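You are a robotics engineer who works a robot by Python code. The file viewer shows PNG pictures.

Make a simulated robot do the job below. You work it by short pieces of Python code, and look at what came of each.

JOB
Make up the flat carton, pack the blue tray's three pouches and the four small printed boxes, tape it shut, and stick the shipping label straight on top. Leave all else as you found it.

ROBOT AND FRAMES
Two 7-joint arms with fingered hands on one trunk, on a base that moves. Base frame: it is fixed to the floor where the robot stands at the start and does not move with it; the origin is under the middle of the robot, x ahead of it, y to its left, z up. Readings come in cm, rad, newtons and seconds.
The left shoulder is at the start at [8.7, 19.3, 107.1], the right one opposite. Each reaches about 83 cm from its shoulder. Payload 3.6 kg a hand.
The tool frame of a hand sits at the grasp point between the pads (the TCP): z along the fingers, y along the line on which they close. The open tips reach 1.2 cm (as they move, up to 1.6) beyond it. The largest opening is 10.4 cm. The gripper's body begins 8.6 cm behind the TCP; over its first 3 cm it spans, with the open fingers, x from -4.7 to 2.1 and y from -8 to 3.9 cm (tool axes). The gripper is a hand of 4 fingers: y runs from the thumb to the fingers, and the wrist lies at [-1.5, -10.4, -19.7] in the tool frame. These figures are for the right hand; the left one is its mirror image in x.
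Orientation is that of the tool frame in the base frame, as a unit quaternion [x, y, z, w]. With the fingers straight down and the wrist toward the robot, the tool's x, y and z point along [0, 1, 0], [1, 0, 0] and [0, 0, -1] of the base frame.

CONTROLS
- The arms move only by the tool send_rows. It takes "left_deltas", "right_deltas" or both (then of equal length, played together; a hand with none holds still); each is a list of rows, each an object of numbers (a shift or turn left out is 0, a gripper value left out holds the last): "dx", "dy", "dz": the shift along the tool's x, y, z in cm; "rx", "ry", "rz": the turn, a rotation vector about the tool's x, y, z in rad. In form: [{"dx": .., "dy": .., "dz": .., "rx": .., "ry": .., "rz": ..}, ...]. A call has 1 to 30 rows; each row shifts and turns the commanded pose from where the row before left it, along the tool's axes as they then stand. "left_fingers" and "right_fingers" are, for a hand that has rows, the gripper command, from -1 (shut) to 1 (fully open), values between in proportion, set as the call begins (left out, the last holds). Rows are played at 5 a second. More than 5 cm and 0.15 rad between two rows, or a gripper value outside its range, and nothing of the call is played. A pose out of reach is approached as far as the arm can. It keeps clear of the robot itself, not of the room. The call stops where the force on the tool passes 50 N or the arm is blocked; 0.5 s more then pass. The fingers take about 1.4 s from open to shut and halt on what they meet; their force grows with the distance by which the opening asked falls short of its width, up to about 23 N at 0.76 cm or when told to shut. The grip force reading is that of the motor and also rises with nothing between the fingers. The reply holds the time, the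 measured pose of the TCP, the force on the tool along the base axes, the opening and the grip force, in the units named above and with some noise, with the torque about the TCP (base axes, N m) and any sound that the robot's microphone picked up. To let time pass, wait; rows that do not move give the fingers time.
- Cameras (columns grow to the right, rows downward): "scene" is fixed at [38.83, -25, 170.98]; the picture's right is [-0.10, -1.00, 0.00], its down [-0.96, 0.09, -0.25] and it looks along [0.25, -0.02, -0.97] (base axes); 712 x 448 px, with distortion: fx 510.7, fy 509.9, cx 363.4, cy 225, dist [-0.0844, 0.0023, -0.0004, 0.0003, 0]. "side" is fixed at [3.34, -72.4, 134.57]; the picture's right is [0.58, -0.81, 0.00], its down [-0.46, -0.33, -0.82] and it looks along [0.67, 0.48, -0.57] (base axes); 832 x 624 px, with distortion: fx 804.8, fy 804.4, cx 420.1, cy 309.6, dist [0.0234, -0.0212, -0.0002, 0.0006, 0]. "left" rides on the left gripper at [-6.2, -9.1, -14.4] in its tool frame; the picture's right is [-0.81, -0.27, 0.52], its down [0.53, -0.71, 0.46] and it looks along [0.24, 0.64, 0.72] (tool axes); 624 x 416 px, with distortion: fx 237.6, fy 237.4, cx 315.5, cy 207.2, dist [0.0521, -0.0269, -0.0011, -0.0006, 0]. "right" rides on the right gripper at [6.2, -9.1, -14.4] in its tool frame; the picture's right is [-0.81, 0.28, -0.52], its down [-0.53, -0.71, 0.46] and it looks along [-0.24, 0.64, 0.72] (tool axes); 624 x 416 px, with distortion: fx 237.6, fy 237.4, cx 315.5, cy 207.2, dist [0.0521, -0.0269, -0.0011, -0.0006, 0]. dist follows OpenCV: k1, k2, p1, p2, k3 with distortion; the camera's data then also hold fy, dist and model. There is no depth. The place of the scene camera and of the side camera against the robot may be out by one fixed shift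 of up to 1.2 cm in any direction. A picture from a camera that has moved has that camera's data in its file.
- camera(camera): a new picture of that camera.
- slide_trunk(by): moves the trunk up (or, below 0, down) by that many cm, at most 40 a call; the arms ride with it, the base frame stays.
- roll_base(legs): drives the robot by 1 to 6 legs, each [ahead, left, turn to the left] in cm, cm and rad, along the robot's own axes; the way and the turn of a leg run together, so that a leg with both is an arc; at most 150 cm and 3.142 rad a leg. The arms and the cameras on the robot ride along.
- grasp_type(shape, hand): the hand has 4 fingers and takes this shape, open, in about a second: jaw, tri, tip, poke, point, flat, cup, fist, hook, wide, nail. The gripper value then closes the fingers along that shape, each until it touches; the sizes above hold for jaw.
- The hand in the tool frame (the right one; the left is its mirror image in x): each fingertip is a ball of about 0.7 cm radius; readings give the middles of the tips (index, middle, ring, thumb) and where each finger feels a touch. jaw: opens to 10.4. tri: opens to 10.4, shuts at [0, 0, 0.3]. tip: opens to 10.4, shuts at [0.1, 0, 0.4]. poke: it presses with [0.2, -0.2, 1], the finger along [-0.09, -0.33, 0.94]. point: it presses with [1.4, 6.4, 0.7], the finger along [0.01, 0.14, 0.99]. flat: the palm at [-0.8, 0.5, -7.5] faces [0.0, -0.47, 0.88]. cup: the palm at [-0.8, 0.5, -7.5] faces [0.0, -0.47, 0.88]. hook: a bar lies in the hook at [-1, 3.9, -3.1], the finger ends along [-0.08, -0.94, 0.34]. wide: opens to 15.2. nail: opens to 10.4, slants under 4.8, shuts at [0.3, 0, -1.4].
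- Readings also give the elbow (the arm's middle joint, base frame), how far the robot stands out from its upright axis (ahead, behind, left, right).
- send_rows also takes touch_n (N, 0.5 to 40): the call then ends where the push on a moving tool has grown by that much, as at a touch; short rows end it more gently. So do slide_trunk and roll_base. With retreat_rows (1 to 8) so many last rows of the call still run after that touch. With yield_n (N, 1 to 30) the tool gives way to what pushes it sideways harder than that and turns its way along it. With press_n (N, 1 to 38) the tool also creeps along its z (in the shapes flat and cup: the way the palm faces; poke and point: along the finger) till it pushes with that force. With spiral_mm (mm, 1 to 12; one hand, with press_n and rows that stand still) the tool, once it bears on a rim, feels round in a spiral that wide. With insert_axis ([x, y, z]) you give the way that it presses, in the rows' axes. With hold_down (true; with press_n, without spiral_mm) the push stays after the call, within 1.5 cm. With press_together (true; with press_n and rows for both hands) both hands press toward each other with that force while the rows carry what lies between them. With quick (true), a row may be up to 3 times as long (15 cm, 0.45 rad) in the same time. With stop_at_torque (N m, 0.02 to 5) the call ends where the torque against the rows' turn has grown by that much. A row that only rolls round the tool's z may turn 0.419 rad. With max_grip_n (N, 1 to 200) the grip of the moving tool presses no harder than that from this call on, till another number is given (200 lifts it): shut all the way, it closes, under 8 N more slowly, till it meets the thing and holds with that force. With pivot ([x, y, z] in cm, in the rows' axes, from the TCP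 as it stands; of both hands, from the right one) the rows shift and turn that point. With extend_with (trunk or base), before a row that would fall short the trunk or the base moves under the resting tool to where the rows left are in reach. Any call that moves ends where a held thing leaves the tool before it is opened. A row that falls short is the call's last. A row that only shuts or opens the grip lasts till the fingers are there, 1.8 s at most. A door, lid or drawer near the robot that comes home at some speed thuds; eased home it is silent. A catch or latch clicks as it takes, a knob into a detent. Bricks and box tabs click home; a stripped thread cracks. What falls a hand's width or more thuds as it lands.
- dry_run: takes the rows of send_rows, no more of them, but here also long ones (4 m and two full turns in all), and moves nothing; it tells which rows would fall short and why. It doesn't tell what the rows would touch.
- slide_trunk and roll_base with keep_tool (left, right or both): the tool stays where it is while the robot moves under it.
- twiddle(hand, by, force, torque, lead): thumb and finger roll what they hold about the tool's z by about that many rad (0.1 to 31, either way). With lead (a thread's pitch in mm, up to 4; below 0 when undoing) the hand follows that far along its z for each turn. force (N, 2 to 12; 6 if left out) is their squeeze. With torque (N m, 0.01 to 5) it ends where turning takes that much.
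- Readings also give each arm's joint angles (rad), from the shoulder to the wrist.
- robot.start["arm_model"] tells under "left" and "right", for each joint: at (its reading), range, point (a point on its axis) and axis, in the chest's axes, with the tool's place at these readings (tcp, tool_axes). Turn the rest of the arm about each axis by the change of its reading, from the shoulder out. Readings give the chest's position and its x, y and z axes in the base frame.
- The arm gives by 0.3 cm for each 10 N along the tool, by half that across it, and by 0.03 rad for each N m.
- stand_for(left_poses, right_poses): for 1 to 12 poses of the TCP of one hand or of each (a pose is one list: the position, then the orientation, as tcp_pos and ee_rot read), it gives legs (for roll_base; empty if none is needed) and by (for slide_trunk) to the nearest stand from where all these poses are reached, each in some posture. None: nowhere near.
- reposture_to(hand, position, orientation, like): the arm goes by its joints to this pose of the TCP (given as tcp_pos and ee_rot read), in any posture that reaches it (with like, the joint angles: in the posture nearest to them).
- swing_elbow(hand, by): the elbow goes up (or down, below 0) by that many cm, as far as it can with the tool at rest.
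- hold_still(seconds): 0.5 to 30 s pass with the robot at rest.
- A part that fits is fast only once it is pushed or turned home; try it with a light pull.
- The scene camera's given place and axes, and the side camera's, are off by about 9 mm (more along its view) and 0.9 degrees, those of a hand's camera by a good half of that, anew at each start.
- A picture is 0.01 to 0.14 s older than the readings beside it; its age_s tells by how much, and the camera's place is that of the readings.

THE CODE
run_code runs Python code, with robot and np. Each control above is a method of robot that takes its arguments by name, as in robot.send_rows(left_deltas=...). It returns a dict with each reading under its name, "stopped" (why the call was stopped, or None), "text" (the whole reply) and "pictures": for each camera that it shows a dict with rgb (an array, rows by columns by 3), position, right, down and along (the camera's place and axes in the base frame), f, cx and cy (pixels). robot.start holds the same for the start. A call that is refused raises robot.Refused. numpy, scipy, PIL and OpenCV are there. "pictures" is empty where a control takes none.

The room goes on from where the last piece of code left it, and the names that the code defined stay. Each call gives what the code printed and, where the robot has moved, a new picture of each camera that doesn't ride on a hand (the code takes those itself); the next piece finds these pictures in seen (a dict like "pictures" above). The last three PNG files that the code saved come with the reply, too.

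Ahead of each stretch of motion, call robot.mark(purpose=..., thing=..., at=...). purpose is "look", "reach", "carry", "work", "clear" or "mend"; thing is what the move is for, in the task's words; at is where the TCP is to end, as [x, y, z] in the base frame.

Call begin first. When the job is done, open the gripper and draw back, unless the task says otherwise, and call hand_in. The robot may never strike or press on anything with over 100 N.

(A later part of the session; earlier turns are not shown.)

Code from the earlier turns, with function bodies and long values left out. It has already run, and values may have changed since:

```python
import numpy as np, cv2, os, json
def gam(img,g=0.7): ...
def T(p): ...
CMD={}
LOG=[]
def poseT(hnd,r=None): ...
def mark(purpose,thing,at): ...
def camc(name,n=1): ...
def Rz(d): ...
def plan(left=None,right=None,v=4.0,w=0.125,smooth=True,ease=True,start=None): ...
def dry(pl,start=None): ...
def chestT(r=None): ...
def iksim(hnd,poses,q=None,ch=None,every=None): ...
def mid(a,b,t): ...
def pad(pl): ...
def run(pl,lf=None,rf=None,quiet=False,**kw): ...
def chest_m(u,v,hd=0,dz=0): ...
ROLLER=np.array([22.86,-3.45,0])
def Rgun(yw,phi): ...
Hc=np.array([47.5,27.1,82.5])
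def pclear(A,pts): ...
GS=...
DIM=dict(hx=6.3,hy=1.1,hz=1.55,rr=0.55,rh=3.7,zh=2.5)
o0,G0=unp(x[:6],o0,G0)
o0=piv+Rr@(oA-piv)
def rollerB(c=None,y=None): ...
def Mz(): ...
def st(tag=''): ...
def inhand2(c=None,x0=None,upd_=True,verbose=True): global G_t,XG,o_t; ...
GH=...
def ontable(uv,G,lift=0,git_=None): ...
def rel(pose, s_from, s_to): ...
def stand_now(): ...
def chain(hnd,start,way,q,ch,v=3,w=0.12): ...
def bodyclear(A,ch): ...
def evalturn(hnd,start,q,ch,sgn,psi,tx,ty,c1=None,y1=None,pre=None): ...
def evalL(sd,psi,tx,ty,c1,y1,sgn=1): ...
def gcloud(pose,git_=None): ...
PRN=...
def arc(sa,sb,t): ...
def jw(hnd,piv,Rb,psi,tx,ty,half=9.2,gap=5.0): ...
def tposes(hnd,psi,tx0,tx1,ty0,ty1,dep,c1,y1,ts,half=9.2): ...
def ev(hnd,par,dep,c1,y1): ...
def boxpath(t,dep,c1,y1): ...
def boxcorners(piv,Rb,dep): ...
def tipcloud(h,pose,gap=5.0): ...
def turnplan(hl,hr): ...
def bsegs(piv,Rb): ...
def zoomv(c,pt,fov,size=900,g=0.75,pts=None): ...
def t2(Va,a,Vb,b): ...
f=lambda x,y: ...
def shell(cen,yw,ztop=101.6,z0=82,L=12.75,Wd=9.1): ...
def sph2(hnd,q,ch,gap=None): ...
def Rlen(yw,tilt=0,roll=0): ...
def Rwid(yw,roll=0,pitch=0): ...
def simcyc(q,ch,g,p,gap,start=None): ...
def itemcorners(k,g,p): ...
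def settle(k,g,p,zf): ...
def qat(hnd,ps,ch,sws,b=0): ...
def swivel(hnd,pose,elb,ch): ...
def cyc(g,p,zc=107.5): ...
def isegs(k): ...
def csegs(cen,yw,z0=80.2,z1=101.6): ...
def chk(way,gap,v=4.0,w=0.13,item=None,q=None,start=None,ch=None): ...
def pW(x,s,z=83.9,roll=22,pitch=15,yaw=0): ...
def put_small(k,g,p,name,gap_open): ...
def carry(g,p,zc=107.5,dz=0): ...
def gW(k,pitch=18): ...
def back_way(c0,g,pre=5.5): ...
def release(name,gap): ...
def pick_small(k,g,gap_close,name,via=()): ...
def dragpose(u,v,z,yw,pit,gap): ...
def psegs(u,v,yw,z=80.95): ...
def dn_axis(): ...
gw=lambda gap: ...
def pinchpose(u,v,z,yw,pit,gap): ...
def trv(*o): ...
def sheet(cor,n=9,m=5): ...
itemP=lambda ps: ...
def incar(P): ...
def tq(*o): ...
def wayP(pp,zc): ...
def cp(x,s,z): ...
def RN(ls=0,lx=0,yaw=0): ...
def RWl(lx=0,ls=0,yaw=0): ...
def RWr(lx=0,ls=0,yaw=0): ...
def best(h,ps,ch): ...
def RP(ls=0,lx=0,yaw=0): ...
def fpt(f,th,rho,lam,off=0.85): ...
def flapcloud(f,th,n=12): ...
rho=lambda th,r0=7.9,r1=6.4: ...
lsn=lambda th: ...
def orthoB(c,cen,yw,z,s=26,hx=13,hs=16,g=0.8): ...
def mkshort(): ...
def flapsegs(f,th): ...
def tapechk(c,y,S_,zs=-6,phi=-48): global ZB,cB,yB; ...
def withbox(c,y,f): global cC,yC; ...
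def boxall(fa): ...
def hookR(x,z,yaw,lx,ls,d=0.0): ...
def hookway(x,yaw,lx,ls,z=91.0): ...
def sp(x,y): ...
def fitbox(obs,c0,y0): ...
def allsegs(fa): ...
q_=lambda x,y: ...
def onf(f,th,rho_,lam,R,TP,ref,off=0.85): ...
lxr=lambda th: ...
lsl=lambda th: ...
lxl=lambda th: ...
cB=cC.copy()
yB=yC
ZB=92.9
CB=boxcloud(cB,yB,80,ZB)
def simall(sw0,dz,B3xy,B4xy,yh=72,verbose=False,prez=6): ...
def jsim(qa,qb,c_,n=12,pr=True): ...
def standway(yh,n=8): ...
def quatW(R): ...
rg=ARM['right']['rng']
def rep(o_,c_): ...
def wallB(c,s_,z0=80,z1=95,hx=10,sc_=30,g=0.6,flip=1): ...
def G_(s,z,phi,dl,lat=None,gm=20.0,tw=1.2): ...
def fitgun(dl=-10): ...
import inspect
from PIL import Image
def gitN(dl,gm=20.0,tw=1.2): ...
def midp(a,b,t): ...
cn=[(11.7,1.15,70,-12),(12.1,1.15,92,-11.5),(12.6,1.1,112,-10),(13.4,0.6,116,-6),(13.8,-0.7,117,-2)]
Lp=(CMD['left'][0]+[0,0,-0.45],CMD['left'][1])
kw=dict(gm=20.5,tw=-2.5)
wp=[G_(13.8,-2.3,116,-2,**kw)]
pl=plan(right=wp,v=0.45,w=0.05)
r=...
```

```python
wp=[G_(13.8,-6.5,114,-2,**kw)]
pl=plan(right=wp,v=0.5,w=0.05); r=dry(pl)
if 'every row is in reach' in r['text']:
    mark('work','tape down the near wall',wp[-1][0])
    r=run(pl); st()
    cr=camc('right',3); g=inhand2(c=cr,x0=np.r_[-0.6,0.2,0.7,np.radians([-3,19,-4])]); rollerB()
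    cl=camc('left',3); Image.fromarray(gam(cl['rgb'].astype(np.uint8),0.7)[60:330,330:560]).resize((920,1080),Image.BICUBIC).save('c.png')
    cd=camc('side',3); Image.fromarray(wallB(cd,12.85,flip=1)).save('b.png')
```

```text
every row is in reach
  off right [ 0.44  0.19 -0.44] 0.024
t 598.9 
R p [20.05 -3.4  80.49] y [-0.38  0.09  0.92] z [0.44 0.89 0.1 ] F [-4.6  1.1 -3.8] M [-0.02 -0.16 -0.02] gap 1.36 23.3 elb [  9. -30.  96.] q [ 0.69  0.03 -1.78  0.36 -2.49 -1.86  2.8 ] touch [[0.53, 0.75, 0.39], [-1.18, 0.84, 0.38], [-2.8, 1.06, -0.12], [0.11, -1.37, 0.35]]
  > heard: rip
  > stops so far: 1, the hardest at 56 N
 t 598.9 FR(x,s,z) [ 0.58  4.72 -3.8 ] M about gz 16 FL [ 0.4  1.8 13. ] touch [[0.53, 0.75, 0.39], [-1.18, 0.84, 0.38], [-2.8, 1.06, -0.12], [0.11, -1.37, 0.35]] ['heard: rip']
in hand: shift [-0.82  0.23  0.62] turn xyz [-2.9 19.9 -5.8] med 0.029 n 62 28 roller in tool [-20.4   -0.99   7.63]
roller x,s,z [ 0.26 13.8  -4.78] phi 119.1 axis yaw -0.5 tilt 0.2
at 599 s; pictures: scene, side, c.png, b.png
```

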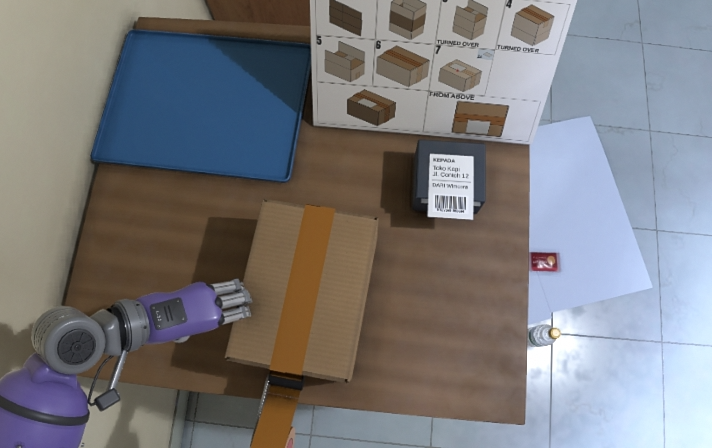

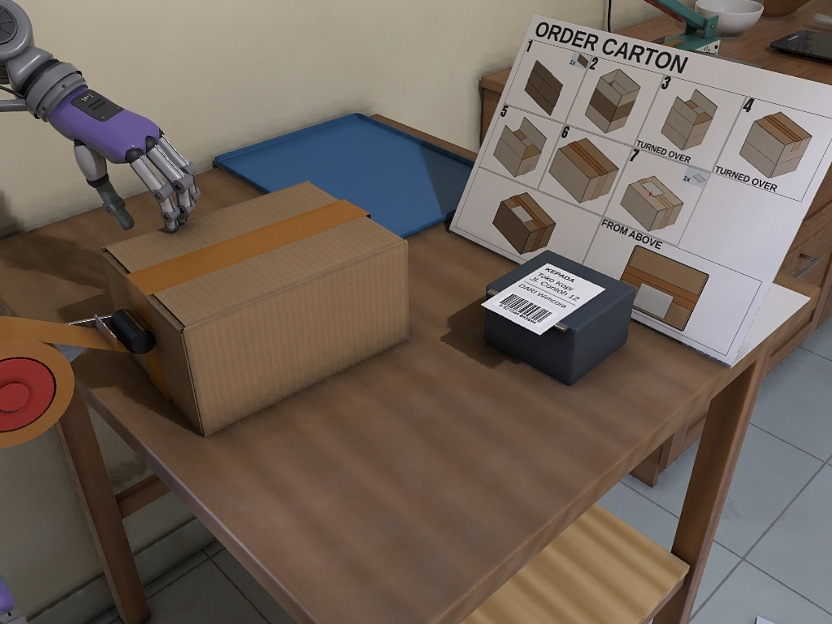

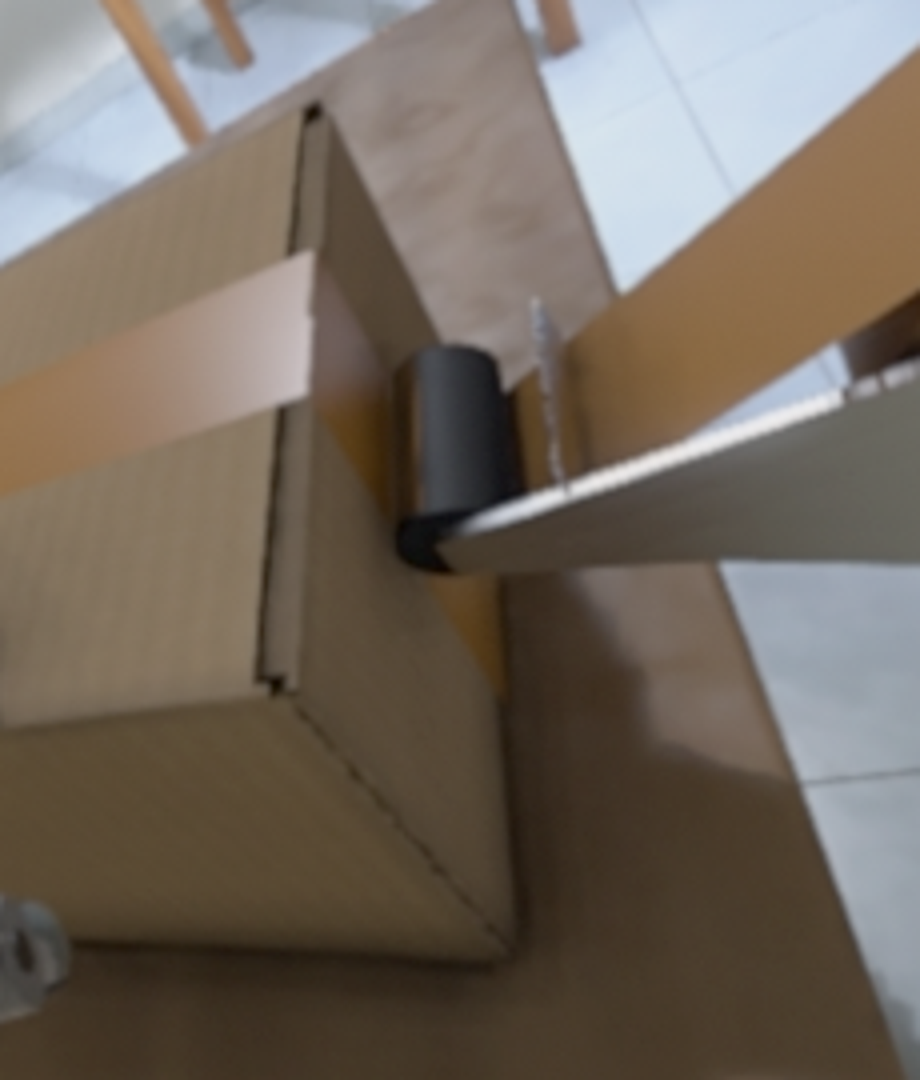

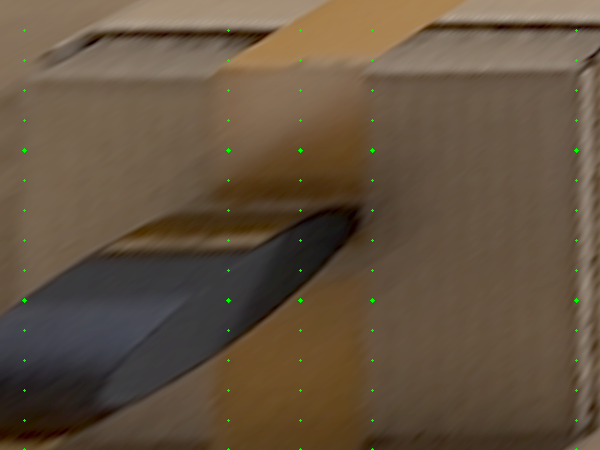

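```python
for ph in(111,110,109):
    wp=[G_(13.8,-8.0,ph,-2,**kw)]; pl=plan(right=wp,v=0.5,w=0.025); o2=iksim('right',pl['right']); print(ph,wp[0][0],o2[-1][0],o2[-1][1])
wp=[G_(13.8,-8.0,109.5,-2,**kw)]; pl=plan(right=wp,v=0.5,w=0.025); r=dry(pl)
if 'every row is in reach' in r['text']:
    mark('work','tape down the near wall',wp[-1][0])
    r=run(pl); st()
    cr=camc('right',3); g=inhand2(c=cr,x0=np.r_[-0.6,0.2,0.7,np.radians([-3,19,-4])]); rollerB()
    cl=camc('left',3); Image.fromarray(gam(cl['rgb'].astype(np.uint8),0.7)[60:330,330:560]).resize((920,1080),Image.BICUBIC).save('c.png')
    cd=camc('side',3); Image.fromarray(wallB(cd,12.85,flip=1)).save('b.png')
```

```text
111 [19.35 -3.56 80.53] [ 0.68  0.09 -1.8   0.49 -2.45 -1.8   2.8 ] 4.880301414377002e-06
110 [19.28 -3.56 80.89] [ 0.69  0.12 -1.81  0.58 -2.44 -1.76  2.78] 1.8810704492109327e-06
109 [19.21 -3.55 81.26] [ 0.7   0.15 -1.82  0.65 -2.42 -1.73  2.76] 9.41373558387968e-07
every row is in reach
  off right [ 0.41  0.16 -0.29] 0.02
t 600.2 
R p [19.65 -3.39 80.79] y [-0.31  0.07  0.95] z [0.45 0.89 0.08] F [-5.1 -0.3 -2.6] M [-0.01 -0.17  0.01] gap 1.36 22.9 elb [  9. -32.  96.] q [ 0.68  0.09 -1.77  0.51 -2.46 -1.79  2.8 ] touch [[0.36, 0.62, 0.41], [-1.21, 0.95, 0.36], [-2.83, 1.07, -0.06], [0.04, -1.43, 0.31]]
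  > stops so far: 1, the hardest at 56 N
 t 600.2 FR(x,s,z) [-0.86  5.05 -2.6 ] M about gz 17 FL [ 0.3  0.8 13.7] touch [[0.36, 0.62, 0.41], [-1.21, 0.95, 0.36], [-2.83, 1.07, -0.06], [0.04, -1.43, 0.31]] []
in hand: shift [-0.64  0.18  0.75] turn xyz [-2.6 20.2 -7.6] med 0.025 n 57 26 roller in tool [-20.2   -0.4    7.87]
roller x,s,z [ 0.44 13.91 -5.66] phi 116.2 axis yaw -0.5 tilt 0.7
at 600 s; pictures: scene, side, c.png, b.png
```

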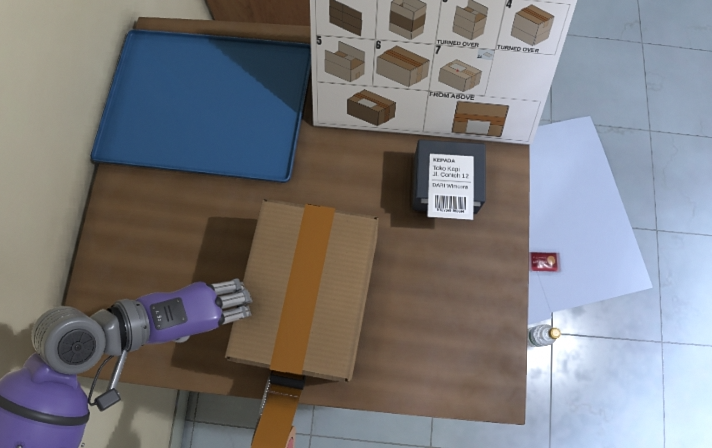

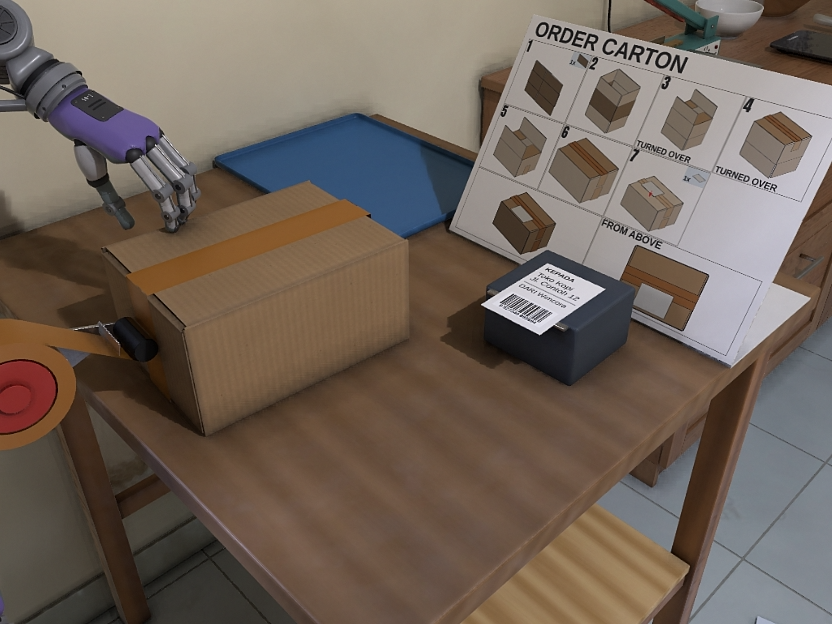

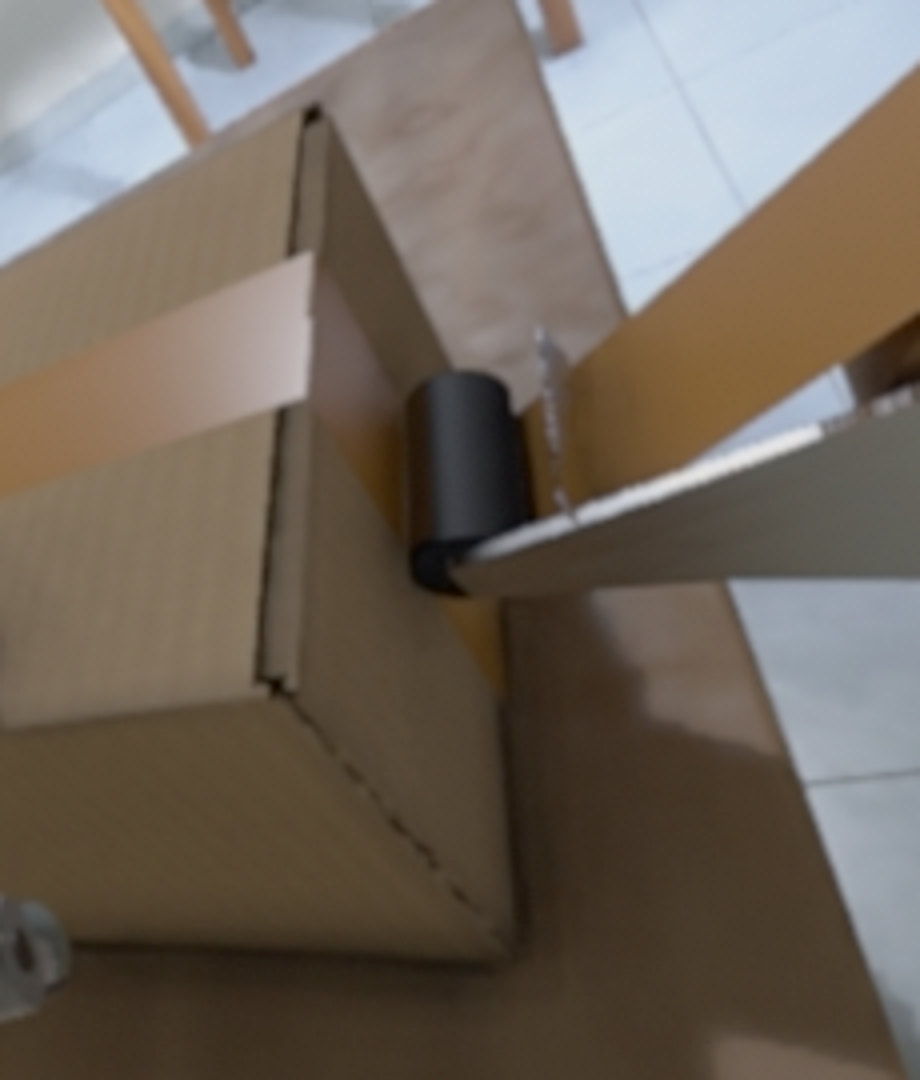

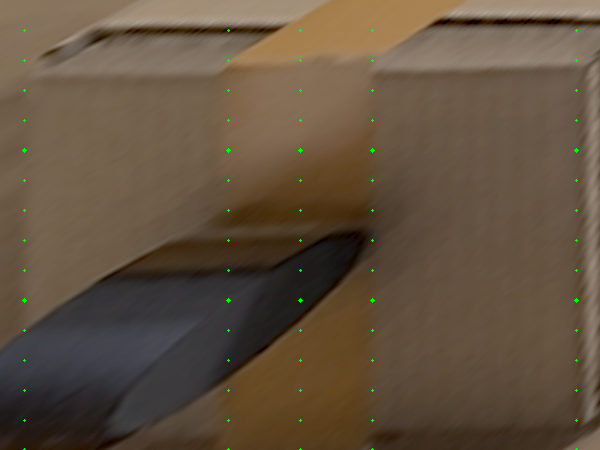

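```python
print(o0,G0,Hc,DIM,GS)
for i in range(78,92):
    l=LOG[i]; b=l['robot x, y, heading']; print(i,l['clock'],'base',T([b[0],b[1],0])[:2].round(1),'R',poseT('right',l)[0].round(1),poseT('right',l)[1][:,2].round(2),np.array(l['right_joint angles']),T(l['right_force']).round(1),l['right_finger_gap'],'L',poseT('left',l)[0].round(0),np.array(l['left_joint angles']))
```

```text
[ 2.41  0.1  -0.27] [[-1.   -0.   -0.01]
 [-0.    1.   -0.  ]
 [ 0.01 -0.   -1.  ]] [47.5 27.1 82.5] {'hx': np.float64(6.423920641948688), 'hy': 1.1, 'hz': np.float64(1.7032609721684853), 'rr': np.float64(0.5447410499700809), 'rh': np.float64(3.6002826335642037), 'zh': np.float64(2.515509824299068)} [[-5.    0.    0.    1.9 ]
 [-1.    0.    0.    1.9 ]
 [ 4.    0.    0.    2.  ]
 [12.4   2.65  0.    5.9 ]
 [22.9  -3.45  1.5   1.6 ]
 [22.9  -3.45 -1.5   1.6 ]
 [19.   -2.    0.    3.  ]]
78 174.5 base [  9.  -11.4] R [ 52.6 -11.7 121.6] [-0.19  0.93 -0.32] [ 1.68  1.21 -1.03  2.    2.04 -1.46  2.59] [ 0.1  0.5 -0.4] 0.01 L [ 50.  -0. 128.] [ 1.75  0.48 -0.93  1.56  1.92 -1.64  1.91]
79 179.2 base [  9.  -11.4] R [ 52.6 -11.7 121.6] [-0.18  0.93 -0.32] [ 1.68  1.21 -1.03  2.    2.04 -1.46  2.59] [-0.5  0.5  0. ] 0.01 L [ 45.   7. 141.] [ 0.69  0.12 -0.14  2.14  2.09 -0.41  0.26]
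80 180.2 base [  9.  -11.4] R [ 52.8 -11.6 124.8] [-0.19  0.93 -0.32] [ 1.33  1.06 -0.74  1.9   1.92 -1.61  2.61] [-0.4 -0.5 -0.5] 0.01 L [ 45.   7. 144.] [ 0.61 -0.06 -0.02  2.03  1.94 -0.61  0.32]
81 182.8 base [7.2 6. ] R [ 47.8  -9.1 125. ] [ 0.14  0.94 -0.32] [ 1.33  1.06 -0.74  1.9   1.92 -1.61  2.61] [0.1 0.8 0.3] 0.01 L [ 47.  11. 144.] [ 0.61 -0.06 -0.03  2.03  1.94 -0.61  0.33]
82 183.7 base [7.2 6. ] R [ 47.8  -9.1 125. ] [ 0.14  0.94 -0.32] [ 1.33  1.06 -0.74  1.9   1.92 -1.61  2.61] [-0.4  0.3  0.1] 9.92 L [ 47.  11. 144.] [ 0.61 -0.06 -0.03  2.03  1.94 -0.61  0.33]
83 189.2 base [7.2 6. ] R [50.8 26.7 93.4] [ 0.  0. -1.] [ 1.23 -0.11 -1.39  0.94  1.43 -0.92 -0.65] [ 0.  -0.2  0.1] 6.63 L [ 47.  11. 144.] [ 0.61 -0.06 -0.03  2.03  1.94 -0.61  0.33]
84 190.6 base [7.2 6. ] R [50.7 26.8 84. ] [-0. -0. -1.] [ 1.1  -0.28 -1.4   0.48  1.57 -0.8  -1.04] [ 0.1 -0.4 -0.1] 6.63 L [ 47.  11. 144.] [ 0.61 -0.06 -0.03  2.03  1.94 -0.61  0.32]
85 191.5 base [7.2 6. ] R [50.8 26.9 82.6] [-0.  0. -1.] [ 0.98 -0.29 -0.88  0.65  0.98 -0.97 -1.  ] [ 0.4  0.6 -0.1] 6.63 L [ 47.  11. 143.] [ 0.64 -0.07 -0.02  2.09  1.89 -0.62  0.37]
86 194.0 base [7.2 6. ] R [49.9 27.  82.4] [ 0.01 -0.   -1.  ] [ 0.97 -0.26 -0.96  0.72  0.99 -0.96 -0.93] [-0.  -0.4  0.9] 1.45 L [ 47.  11. 143.] [ 0.64 -0.07 -0.02  2.09  1.89 -0.62  0.37]
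87 195.7 base [7.2 6. ] R [49.8 27.  85.4] [ 0.   -0.01 -1.  ] [ 1.05 -0.17 -1.15  0.87  1.12 -0.96 -0.77] [-0.6  1.3 -3. ] 1.27 L [ 47.  11. 143.] [ 0.64 -0.07 -0.02  2.09  1.89 -0.62  0.37]
88 197.5 base [-1.3  4.8] R [41.5 25.5 85.4] [ 0.   -0.01 -1.  ] [ 1.05 -0.17 -1.15  0.87  1.12 -0.96 -0.77] [ 1.2 -1.2 -3.4] 1.27 L [ 38.  10. 143.] [ 0.64 -0.07 -0.02  2.09  1.89 -0.62  0.37]
89 200.9 base [-1.4  4.8] R [39.2 21.9 99.8] [-0.07  0.85 -0.52] [ 0.58  0.27 -0.87  1.71  1.04 -0.39  0.26] [-0.7 -0.1 -1.7] 1.28 L [ 38.   9. 143.] [ 0.64 -0.07 -0.02  2.09  1.89 -0.62  0.37]
90 204.8 base [-1.4  4.8] R [ 66.8   1.2 132. ] [ 0.3   0.95 -0.14] [ 1.27  0.27 -0.38  1.35  0.91 -0.88  1.33] [-0.4 -0.7 -3.7] 1.25 L [ 38.   9. 143.] [ 0.64 -0.07 -0.02  2.09  1.89 -0.62  0.37]
91 207.7 base [  2.9 -17.7] R [ 71.2 -14.7 132.2] [ 0.2   0.97 -0.14] [ 1.28  0.27 -0.38  1.34  0.93 -0.88  1.31] [ 0.2  0.1 -3.7] 1.27 L [ 42.  -9. 143.] [ 0.64 -0.07 -0.02  2.09  1.89 -0.62  0.37]
at 600 s; pictures: none, as the robot has not moved
```

```python
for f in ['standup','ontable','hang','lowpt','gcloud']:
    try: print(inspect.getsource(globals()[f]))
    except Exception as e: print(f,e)
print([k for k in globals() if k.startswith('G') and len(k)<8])
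for i in list(range(118,125))+list(range(218,223)):
    l=LOG[i]; print(i,l['clock'],'R',poseT('right',l)[0].round(1),poseT('right',l)[1][:,2].round(2),np.array(l['right_joint angles']),T(l['right_force']).round(1),l['right_finger_gap'])
```

```text
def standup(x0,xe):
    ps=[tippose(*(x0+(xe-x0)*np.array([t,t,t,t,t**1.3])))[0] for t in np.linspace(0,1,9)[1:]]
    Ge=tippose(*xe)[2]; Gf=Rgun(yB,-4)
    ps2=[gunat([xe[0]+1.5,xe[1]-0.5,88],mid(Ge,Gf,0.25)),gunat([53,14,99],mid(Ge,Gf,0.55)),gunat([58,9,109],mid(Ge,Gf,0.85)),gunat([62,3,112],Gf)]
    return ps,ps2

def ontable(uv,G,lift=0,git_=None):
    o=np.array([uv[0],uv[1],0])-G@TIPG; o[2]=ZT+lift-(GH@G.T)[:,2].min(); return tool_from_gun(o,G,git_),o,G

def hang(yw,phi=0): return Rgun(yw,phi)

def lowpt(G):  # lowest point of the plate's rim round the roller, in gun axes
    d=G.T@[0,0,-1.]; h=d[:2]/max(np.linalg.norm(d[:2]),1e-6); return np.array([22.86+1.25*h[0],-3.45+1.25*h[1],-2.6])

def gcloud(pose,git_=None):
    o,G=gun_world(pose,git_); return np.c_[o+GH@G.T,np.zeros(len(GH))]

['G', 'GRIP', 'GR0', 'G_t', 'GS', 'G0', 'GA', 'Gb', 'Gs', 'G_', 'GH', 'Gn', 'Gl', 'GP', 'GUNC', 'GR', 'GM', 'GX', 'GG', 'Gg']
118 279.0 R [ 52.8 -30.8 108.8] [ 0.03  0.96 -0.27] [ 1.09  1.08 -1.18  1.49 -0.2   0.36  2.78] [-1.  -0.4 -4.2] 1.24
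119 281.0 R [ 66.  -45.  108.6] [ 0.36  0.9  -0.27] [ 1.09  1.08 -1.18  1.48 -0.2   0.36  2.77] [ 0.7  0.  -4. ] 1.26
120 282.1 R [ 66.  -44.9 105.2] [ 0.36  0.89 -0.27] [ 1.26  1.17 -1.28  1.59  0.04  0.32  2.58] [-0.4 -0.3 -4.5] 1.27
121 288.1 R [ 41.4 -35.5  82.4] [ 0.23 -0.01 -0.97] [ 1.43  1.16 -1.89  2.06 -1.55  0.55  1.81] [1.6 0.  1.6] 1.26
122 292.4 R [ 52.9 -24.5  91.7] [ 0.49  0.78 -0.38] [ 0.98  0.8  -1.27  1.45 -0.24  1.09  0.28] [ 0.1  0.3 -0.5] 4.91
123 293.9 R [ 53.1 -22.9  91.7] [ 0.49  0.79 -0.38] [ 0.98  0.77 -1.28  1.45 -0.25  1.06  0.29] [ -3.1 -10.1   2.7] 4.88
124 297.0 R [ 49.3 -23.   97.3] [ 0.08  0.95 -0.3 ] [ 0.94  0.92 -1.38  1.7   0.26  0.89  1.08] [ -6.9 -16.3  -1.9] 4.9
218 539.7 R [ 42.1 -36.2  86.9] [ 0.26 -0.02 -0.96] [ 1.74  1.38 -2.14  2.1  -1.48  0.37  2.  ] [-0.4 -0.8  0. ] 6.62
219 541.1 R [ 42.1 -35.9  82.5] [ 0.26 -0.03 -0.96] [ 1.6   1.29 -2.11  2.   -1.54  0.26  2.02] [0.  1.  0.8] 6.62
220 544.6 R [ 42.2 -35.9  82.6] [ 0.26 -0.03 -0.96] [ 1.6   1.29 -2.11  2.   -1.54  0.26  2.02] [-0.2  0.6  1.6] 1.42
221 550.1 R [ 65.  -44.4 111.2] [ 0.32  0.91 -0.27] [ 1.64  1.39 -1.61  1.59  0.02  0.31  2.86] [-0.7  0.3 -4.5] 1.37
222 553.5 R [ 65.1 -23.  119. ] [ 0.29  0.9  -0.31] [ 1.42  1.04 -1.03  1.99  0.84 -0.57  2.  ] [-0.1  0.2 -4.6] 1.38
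at 600 s; pictures: none, as the robot has not moved
```

```python
print(CB.min(0),CB.max(0),PRN.min(0),PRN.max(0),GH.min(0),GH.max(0))
GX=-0.6; LAT=0.0
back=[G_(13.8,-4,113,-2,gm=20.5,tw=-2.5),G_(13.75,-1.0,115,-2,gm=20.5,tw=-2.5),G_(13.2,0.6,115,-4,gm=20.5,tw=-2.5),G_(12.0,1.3,108,-4,gm=21,tw=-2),G_(11.0,1.3,88,-3,gm=21,tw=-2),G_(10.3,1.35,65,-2,gm=21.5,tw=-1),G_(9.5,1.4,40,0,gm=22,tw=0),G_(9.0,1.7,16,3,gm=22,tw=1),G_(8.0,5.5,9,5,gm=22,tw=1)]
plb=plan(right=back,v=2.8,w=0.11,smooth=False); print(len(plb['right'])); ob=iksim('right',plb['right'],every=4); rep(ob,chestT()); r=dry(plb)
qh=ob[-1][0]; Ph=back[-1]; s4=stand_now(); print(Ph[0])
gl=gitN(3,21,0.5)
def laypath(tip,yh,yl,n=12,ph=8):
    Gh=Rgun(yh,ph); Gl=Rz(yl); return [ontable(tip,mid(Gh,Gl,t),0.3,gl)[0] for t in np.linspace(0,1,n+1)]
res=[]
for ub in(4,8,12,16):
  for vb in(-14,-9,-4):
    for hd in(15,25,35):
      for yh in(85,105,125):
        s5=(ub,vb,hd,s4[3]); c5=chest_m(*s5); P0=rel(Ph,s4,s5); lp=laypath((70.2,22.9),yh,-1.8,8)
        way=[midp(P0,(lp[0][0]+[0,0,8],lp[0][1]),t) for t in(0.3,0.65,1)]+lp
        o=iksim('right',way,qh,c5); Q=np.array([k[0] for k in o]); mm=np.minimum(Q-rg[:,0],rg[:,1]-Q).min(); S=[sph2('right',q_,c5,1.3) for q_ in Q]
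        res.append((round(max(k[1] for k in o),1),round(mm,2),round(min(pclear(A,CB) for A in S),1),round(min(bodyclear(A,c5) for A in S),1),round(np.abs(np.diff(Q,axis=0)).max(),2),s5[:3],yh,Q[-1].round(1)))
for x in sorted([x for x in res if x[0]<0.2],key=lambda x:-min(x[1],x[2]/15,x[3]/15))[:25]: print(x)
```

```text
[ 40.19 -18.26  80.  ] [67.81  2.93 92.9 ] [ 68. -37.  81.] [ 83.  -23.   87.2] [-6.4 -4.7 -2.6] [24.11  8.    2.5 ]
21
r 0 [ 0.72  0.21 -1.8   0.76 -2.46 -1.68  2.71] err 0.0 elb [ 10. -36.  97.] wr [ 15. -23.  71.]
r 4 [ 0.83  0.51 -1.76  1.48 -2.33 -1.33  2.62] err 0.0 elb [ 14. -44. 101.] wr [ 15. -22.  82.]
r 8 [ 0.85  0.7  -1.64  2.01 -1.92 -1.03  2.59] err 0.0 elb [ 14. -49. 103.] wr [ 14. -22.  94.]
r 12 [ 0.94  0.78 -1.42  2.31 -1.18 -0.85  2.41] err 0.0 elb [ 16. -51. 106.] wr [ 17. -22. 105.]
r 16 [ 1.27  0.82 -1.28  2.29 -0.33 -0.81  2.37] err 0.0 elb [ 21. -52. 113.] wr [ 25. -23. 115.]
r 20 [ 1.6   0.83 -1.3   2.09  0.26 -0.69  2.3 ] err 0.0 elb [ 24. -51. 120.] wr [ 32. -24. 123.]
  err 0.0 m 0.15 j4 dq 0.23 body 6.8 tab 14.5 board 51.3 prn 39.2 [ 0.8  0.7 -1.7  1.9 -2.1 -1.1  2.6] [ 1.6  0.8 -1.3  2.1  0.3 -0.7  2.3]
every row is in reach
[ 46.05  -6.59 119.96]
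(np.float64(0.0), np.float64(0.33), np.float64(8.0), np.float64(16.5), np.float64(0.24), (16, -9, 35), 85, array([ 1.7,  0. , -2.2,  1.5,  0.5, -0.8,  1.2]))
(np.float64(0.0), np.float64(0.31), np.float64(8.4), np.float64(17.8), np.float64(0.27), (12, -4, 35), 85, array([ 1.7,  0.2, -2.2,  1.6,  0.4, -0.7,  1.2]))
(np.float64(0.0), np.float64(0.3), np.float64(8.3), np.float64(15.7), np.float64(0.26), (16, -4, 35), 85, array([ 1.7,  0.2, -2.2,  1.7,  0.3, -0.9,  1.2]))
(np.float64(0.0), np.float64(0.28), np.float64(8.0), np.float64(16.3), np.float64(0.32), (12, -14, 35), 85, array([ 1.7, -0.1, -2.3,  1.2,  0.7, -0.6,  1. ]))
(np.float64(0.0), np.float64(0.28), np.float64(8.1), np.float64(18.4), np.float64(0.25), (12, -9, 35), 85, array([ 1.8,  0. , -2.3,  1.4,  0.5, -0.6,  1.2]))
(np.float64(0.0), np.float64(0.28), np.float64(7.7), np.float64(14.2), np.float64(0.25), (16, -4, 25), 85, array([ 1.8, -0.1, -2.3,  1.6,  0.4, -0.7,  1.2]))
(np.float64(0.0), np.float64(0.27), np.float64(7.8), np.float64(15.7), np.float64(0.27), (16, -14, 35), 85, array([ 1.7, -0.1, -2.2,  1.3,  0.6, -0.7,  1.1]))
(np.float64(0.0), np.float64(0.27), np.float64(8.6), np.float64(15.5), np.float64(0.3), (16, -4, 35), 105, array([ 1.8,  0.1, -2.3,  1.7,  0.3, -0.8,  1.3]))
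(np.float64(0.0), np.float64(0.26), np.float64(8.5), np.float64(19.9), np.float64(0.28), (8, -4, 35), 85, array([ 1.8,  0.2, -2.3,  1.6,  0.4, -0.6,  1.2]))
(np.float64(0.0), np.float64(0.25), np.float64(8.3), np.float64(16.3), np.float64(0.26), (16, -9, 35), 105, array([ 1.8, -0. , -2.3,  1.5,  0.5, -0.7,  1.3]))
(np.float64(0.0), np.float64(0.24), np.float64(7.9), np.float64(16.3), np.float64(0.26), (12, -4, 25), 85, array([ 1.8, -0.1, -2.3,  1.5,  0.4, -0.6,  1.2]))
(np.float64(0.0), np.float64(0.24), np.float64(8.1), np.float64(15.5), np.float64(0.31), (16, -14, 35), 105, array([ 1.7, -0.2, -2.3,  1.3,  0.6, -0.6,  1.1]))
(np.float64(0.0), np.float64(0.24), np.float64(8.4), np.float64(14.1), np.float64(0.27), (16, -4, 25), 105, array([ 1.8, -0.1, -2.3,  1.6,  0.4, -0.7,  1.3]))
(np.float64(0.0), np.float64(0.24), np.float64(10.1), np.float64(15.4), np.float64(0.36), (16, -4, 35), 125, array([ 1.8,  0.1, -2.3,  1.7,  0.3, -0.8,  1.3]))
(np.float64(0.0), np.float64(0.23), np.float64(8.8), np.float64(17.6), np.float64(0.3), (12, -4, 35), 105, array([ 1.8,  0.1, -2.3,  1.6,  0.3, -0.7,  1.3]))
(np.float64(0.0), np.float64(0.23), np.float64(10.1), np.float64(17.6), np.float64(0.42), (12, -4, 35), 125, array([ 1.8,  0.1, -2.3,  1.6,  0.3, -0.7,  1.3]))
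(np.float64(0.0), np.float64(0.22), np.float64(8.2), np.float64(16.5), np.float64(0.39), (8, -14, 35), 85, array([ 1.7, -0.1, -2.3,  1.1,  0.8, -0.4,  0.9]))
(np.float64(0.0), np.float64(0.22), np.float64(8.3), np.float64(19.1), np.float64(0.27), (8, -9, 35), 85, array([ 1.8,  0. , -2.3,  1.3,  0.5, -0.5,  1.1]))
(np.float64(0.0), np.float64(0.22), np.float64(7.7), np.float64(15.2), np.float64(0.34), (12, -9, 25), 85, array([ 1.7, -0.2, -2.3,  1.3,  0.6, -0.5,  1. ]))
(np.float64(0.0), np.float64(0.22), np.float64(10.1), np.float64(16.3), np.float64(0.36), (16, -9, 35), 125, array([ 1.8, -0.1, -2.3,  1.5,  0.5, -0.7,  1.3]))
(np.float64(0.0), np.float64(0.22), np.float64(10.1), np.float64(14.1), np.float64(0.4), (16, -4, 25), 125, array([ 1.8, -0.1, -2.3,  1.6,  0.4, -0.7,  1.3]))
(np.float64(0.0), np.float64(0.21), np.float64(8.6), np.float64(18.2), np.float64(0.27), (12, -9, 35), 105, array([ 1.8, -0. , -2.4,  1.4,  0.5, -0.6,  1.3]))
(np.float64(0.0), np.float64(0.21), np.float64(7.5), np.float64(14.8), np.float64(0.3), (16, -9, 25), 85, array([ 1.7, -0.2, -2.3,  1.4,  0.5, -0.7,  1.1]))
(np.float64(0.0), np.float64(0.19), np.float64(9.0), np.float64(19.8), np.float64(0.3), (8, -4, 35), 105, array([ 1.8,  0.2, -2.4,  1.6,  0.3, -0.6,  1.3]))
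(np.float64(0.0), np.float64(0.19), np.float64(8.9), np.float64(16.2), np.float64(0.29), (12, -4, 25), 105, array([ 1.8, -0.1, -2.4,  1.5,  0.4, -0.6,  1.3]))
at 600 s; pictures: scene, side
```

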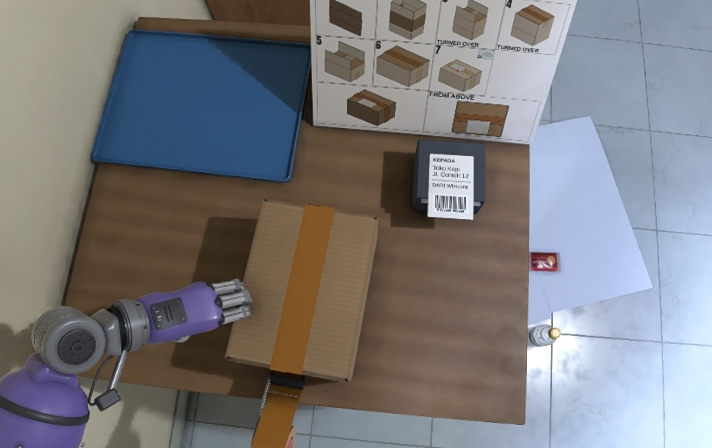

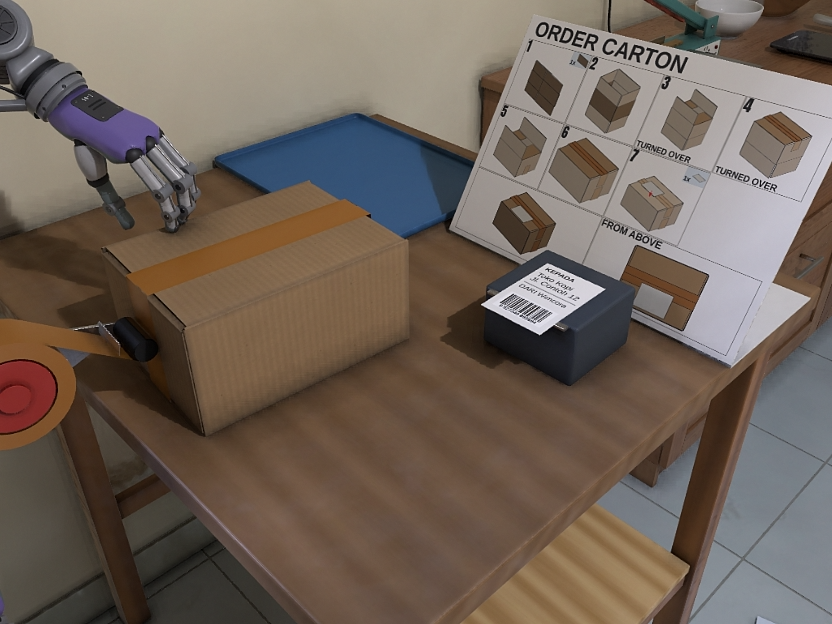

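```python
pl1=plan(right=back[:4],v=1.0,w=0.05,smooth=False)
print(len(pl1['right']))
mark('work','roll over the tape tail once more',back[3][0])
r=run(pl1); st()
cr=camc('right',3); g=inhand2(c=cr,x0=np.r_[-0.6,0.2,0.7,np.radians([-2,21,-4])]); rollerB()
```

```text
12
t 603.7 
R p [21.19 -3.54 90.69] y [-0.25  0.05  0.97] z [0.46 0.88 0.07] F [-0.3 -0.2 -3.7] M [ 0.06  0.34 -0.03] gap 1.3 22.6 elb [ 15. -42. 100.] q [ 0.87  0.44 -1.84  1.33 -2.34 -1.44  2.6 ] touch [[0.51, 1.07, 0.39], [-0.91, 0.59, 0.28], None, [0.59, -1.16, 0.25]]
  > heard: snap, rip
  > stops so far: 1, the hardest at 56 N
 t 603.7 FR(x,s,z) [-0.27  0.24 -3.7 ] M about gz -35 FL [-0.2 -1.9 12.9] touch [[0.51, 1.07, 0.39], [-0.91, 0.59, 0.28], None, [0.59, -1.16, 0.25]] ['heard: snap, rip']
in hand: shift [-0.2  -0.14  0.46] turn xyz [ 2.3 20.2 26.7] med 0.028 n 66 72 roller in tool [-16.02 -12.35   6.62]
roller x,s,z [ 0.43 13.19 -9.81] phi 77.9 axis yaw -0.8 tilt -1.8
at 604 s; pictures: scene, side
```

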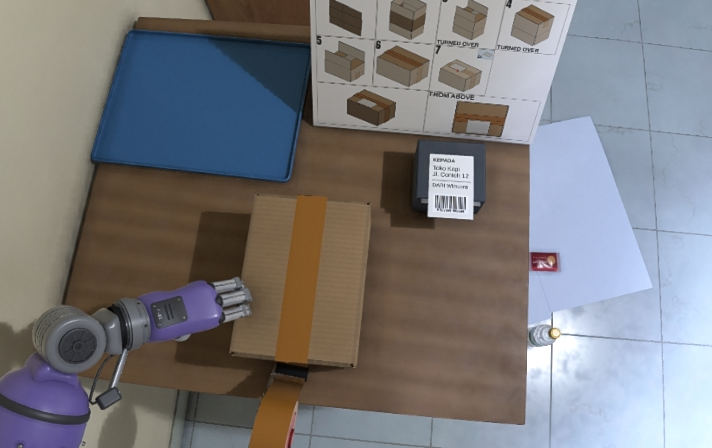

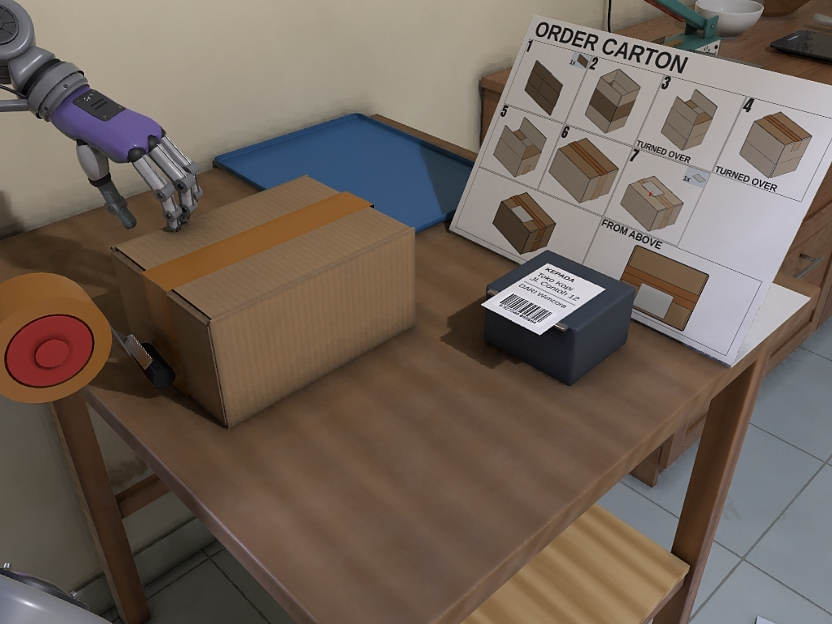

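```python
cs=camc('scene',4); cd=camc('side',3)
Image.fromarray(orthoB(cs,cB,yB,ZB,hs=18)).save('a.png')
Image.fromarray(gam(cd['rgb'].astype(np.uint8),0.7)[150:450,0:430]).resize((1290,900),Image.BICUBIC).save('b.png')
Image.fromarray(gam(cr['rgb'].astype(np.uint8),0.7)).resize((1248,832)).save('c.png')
```

```text
at 604 s; pictures: a.png, b.png, c.png
```

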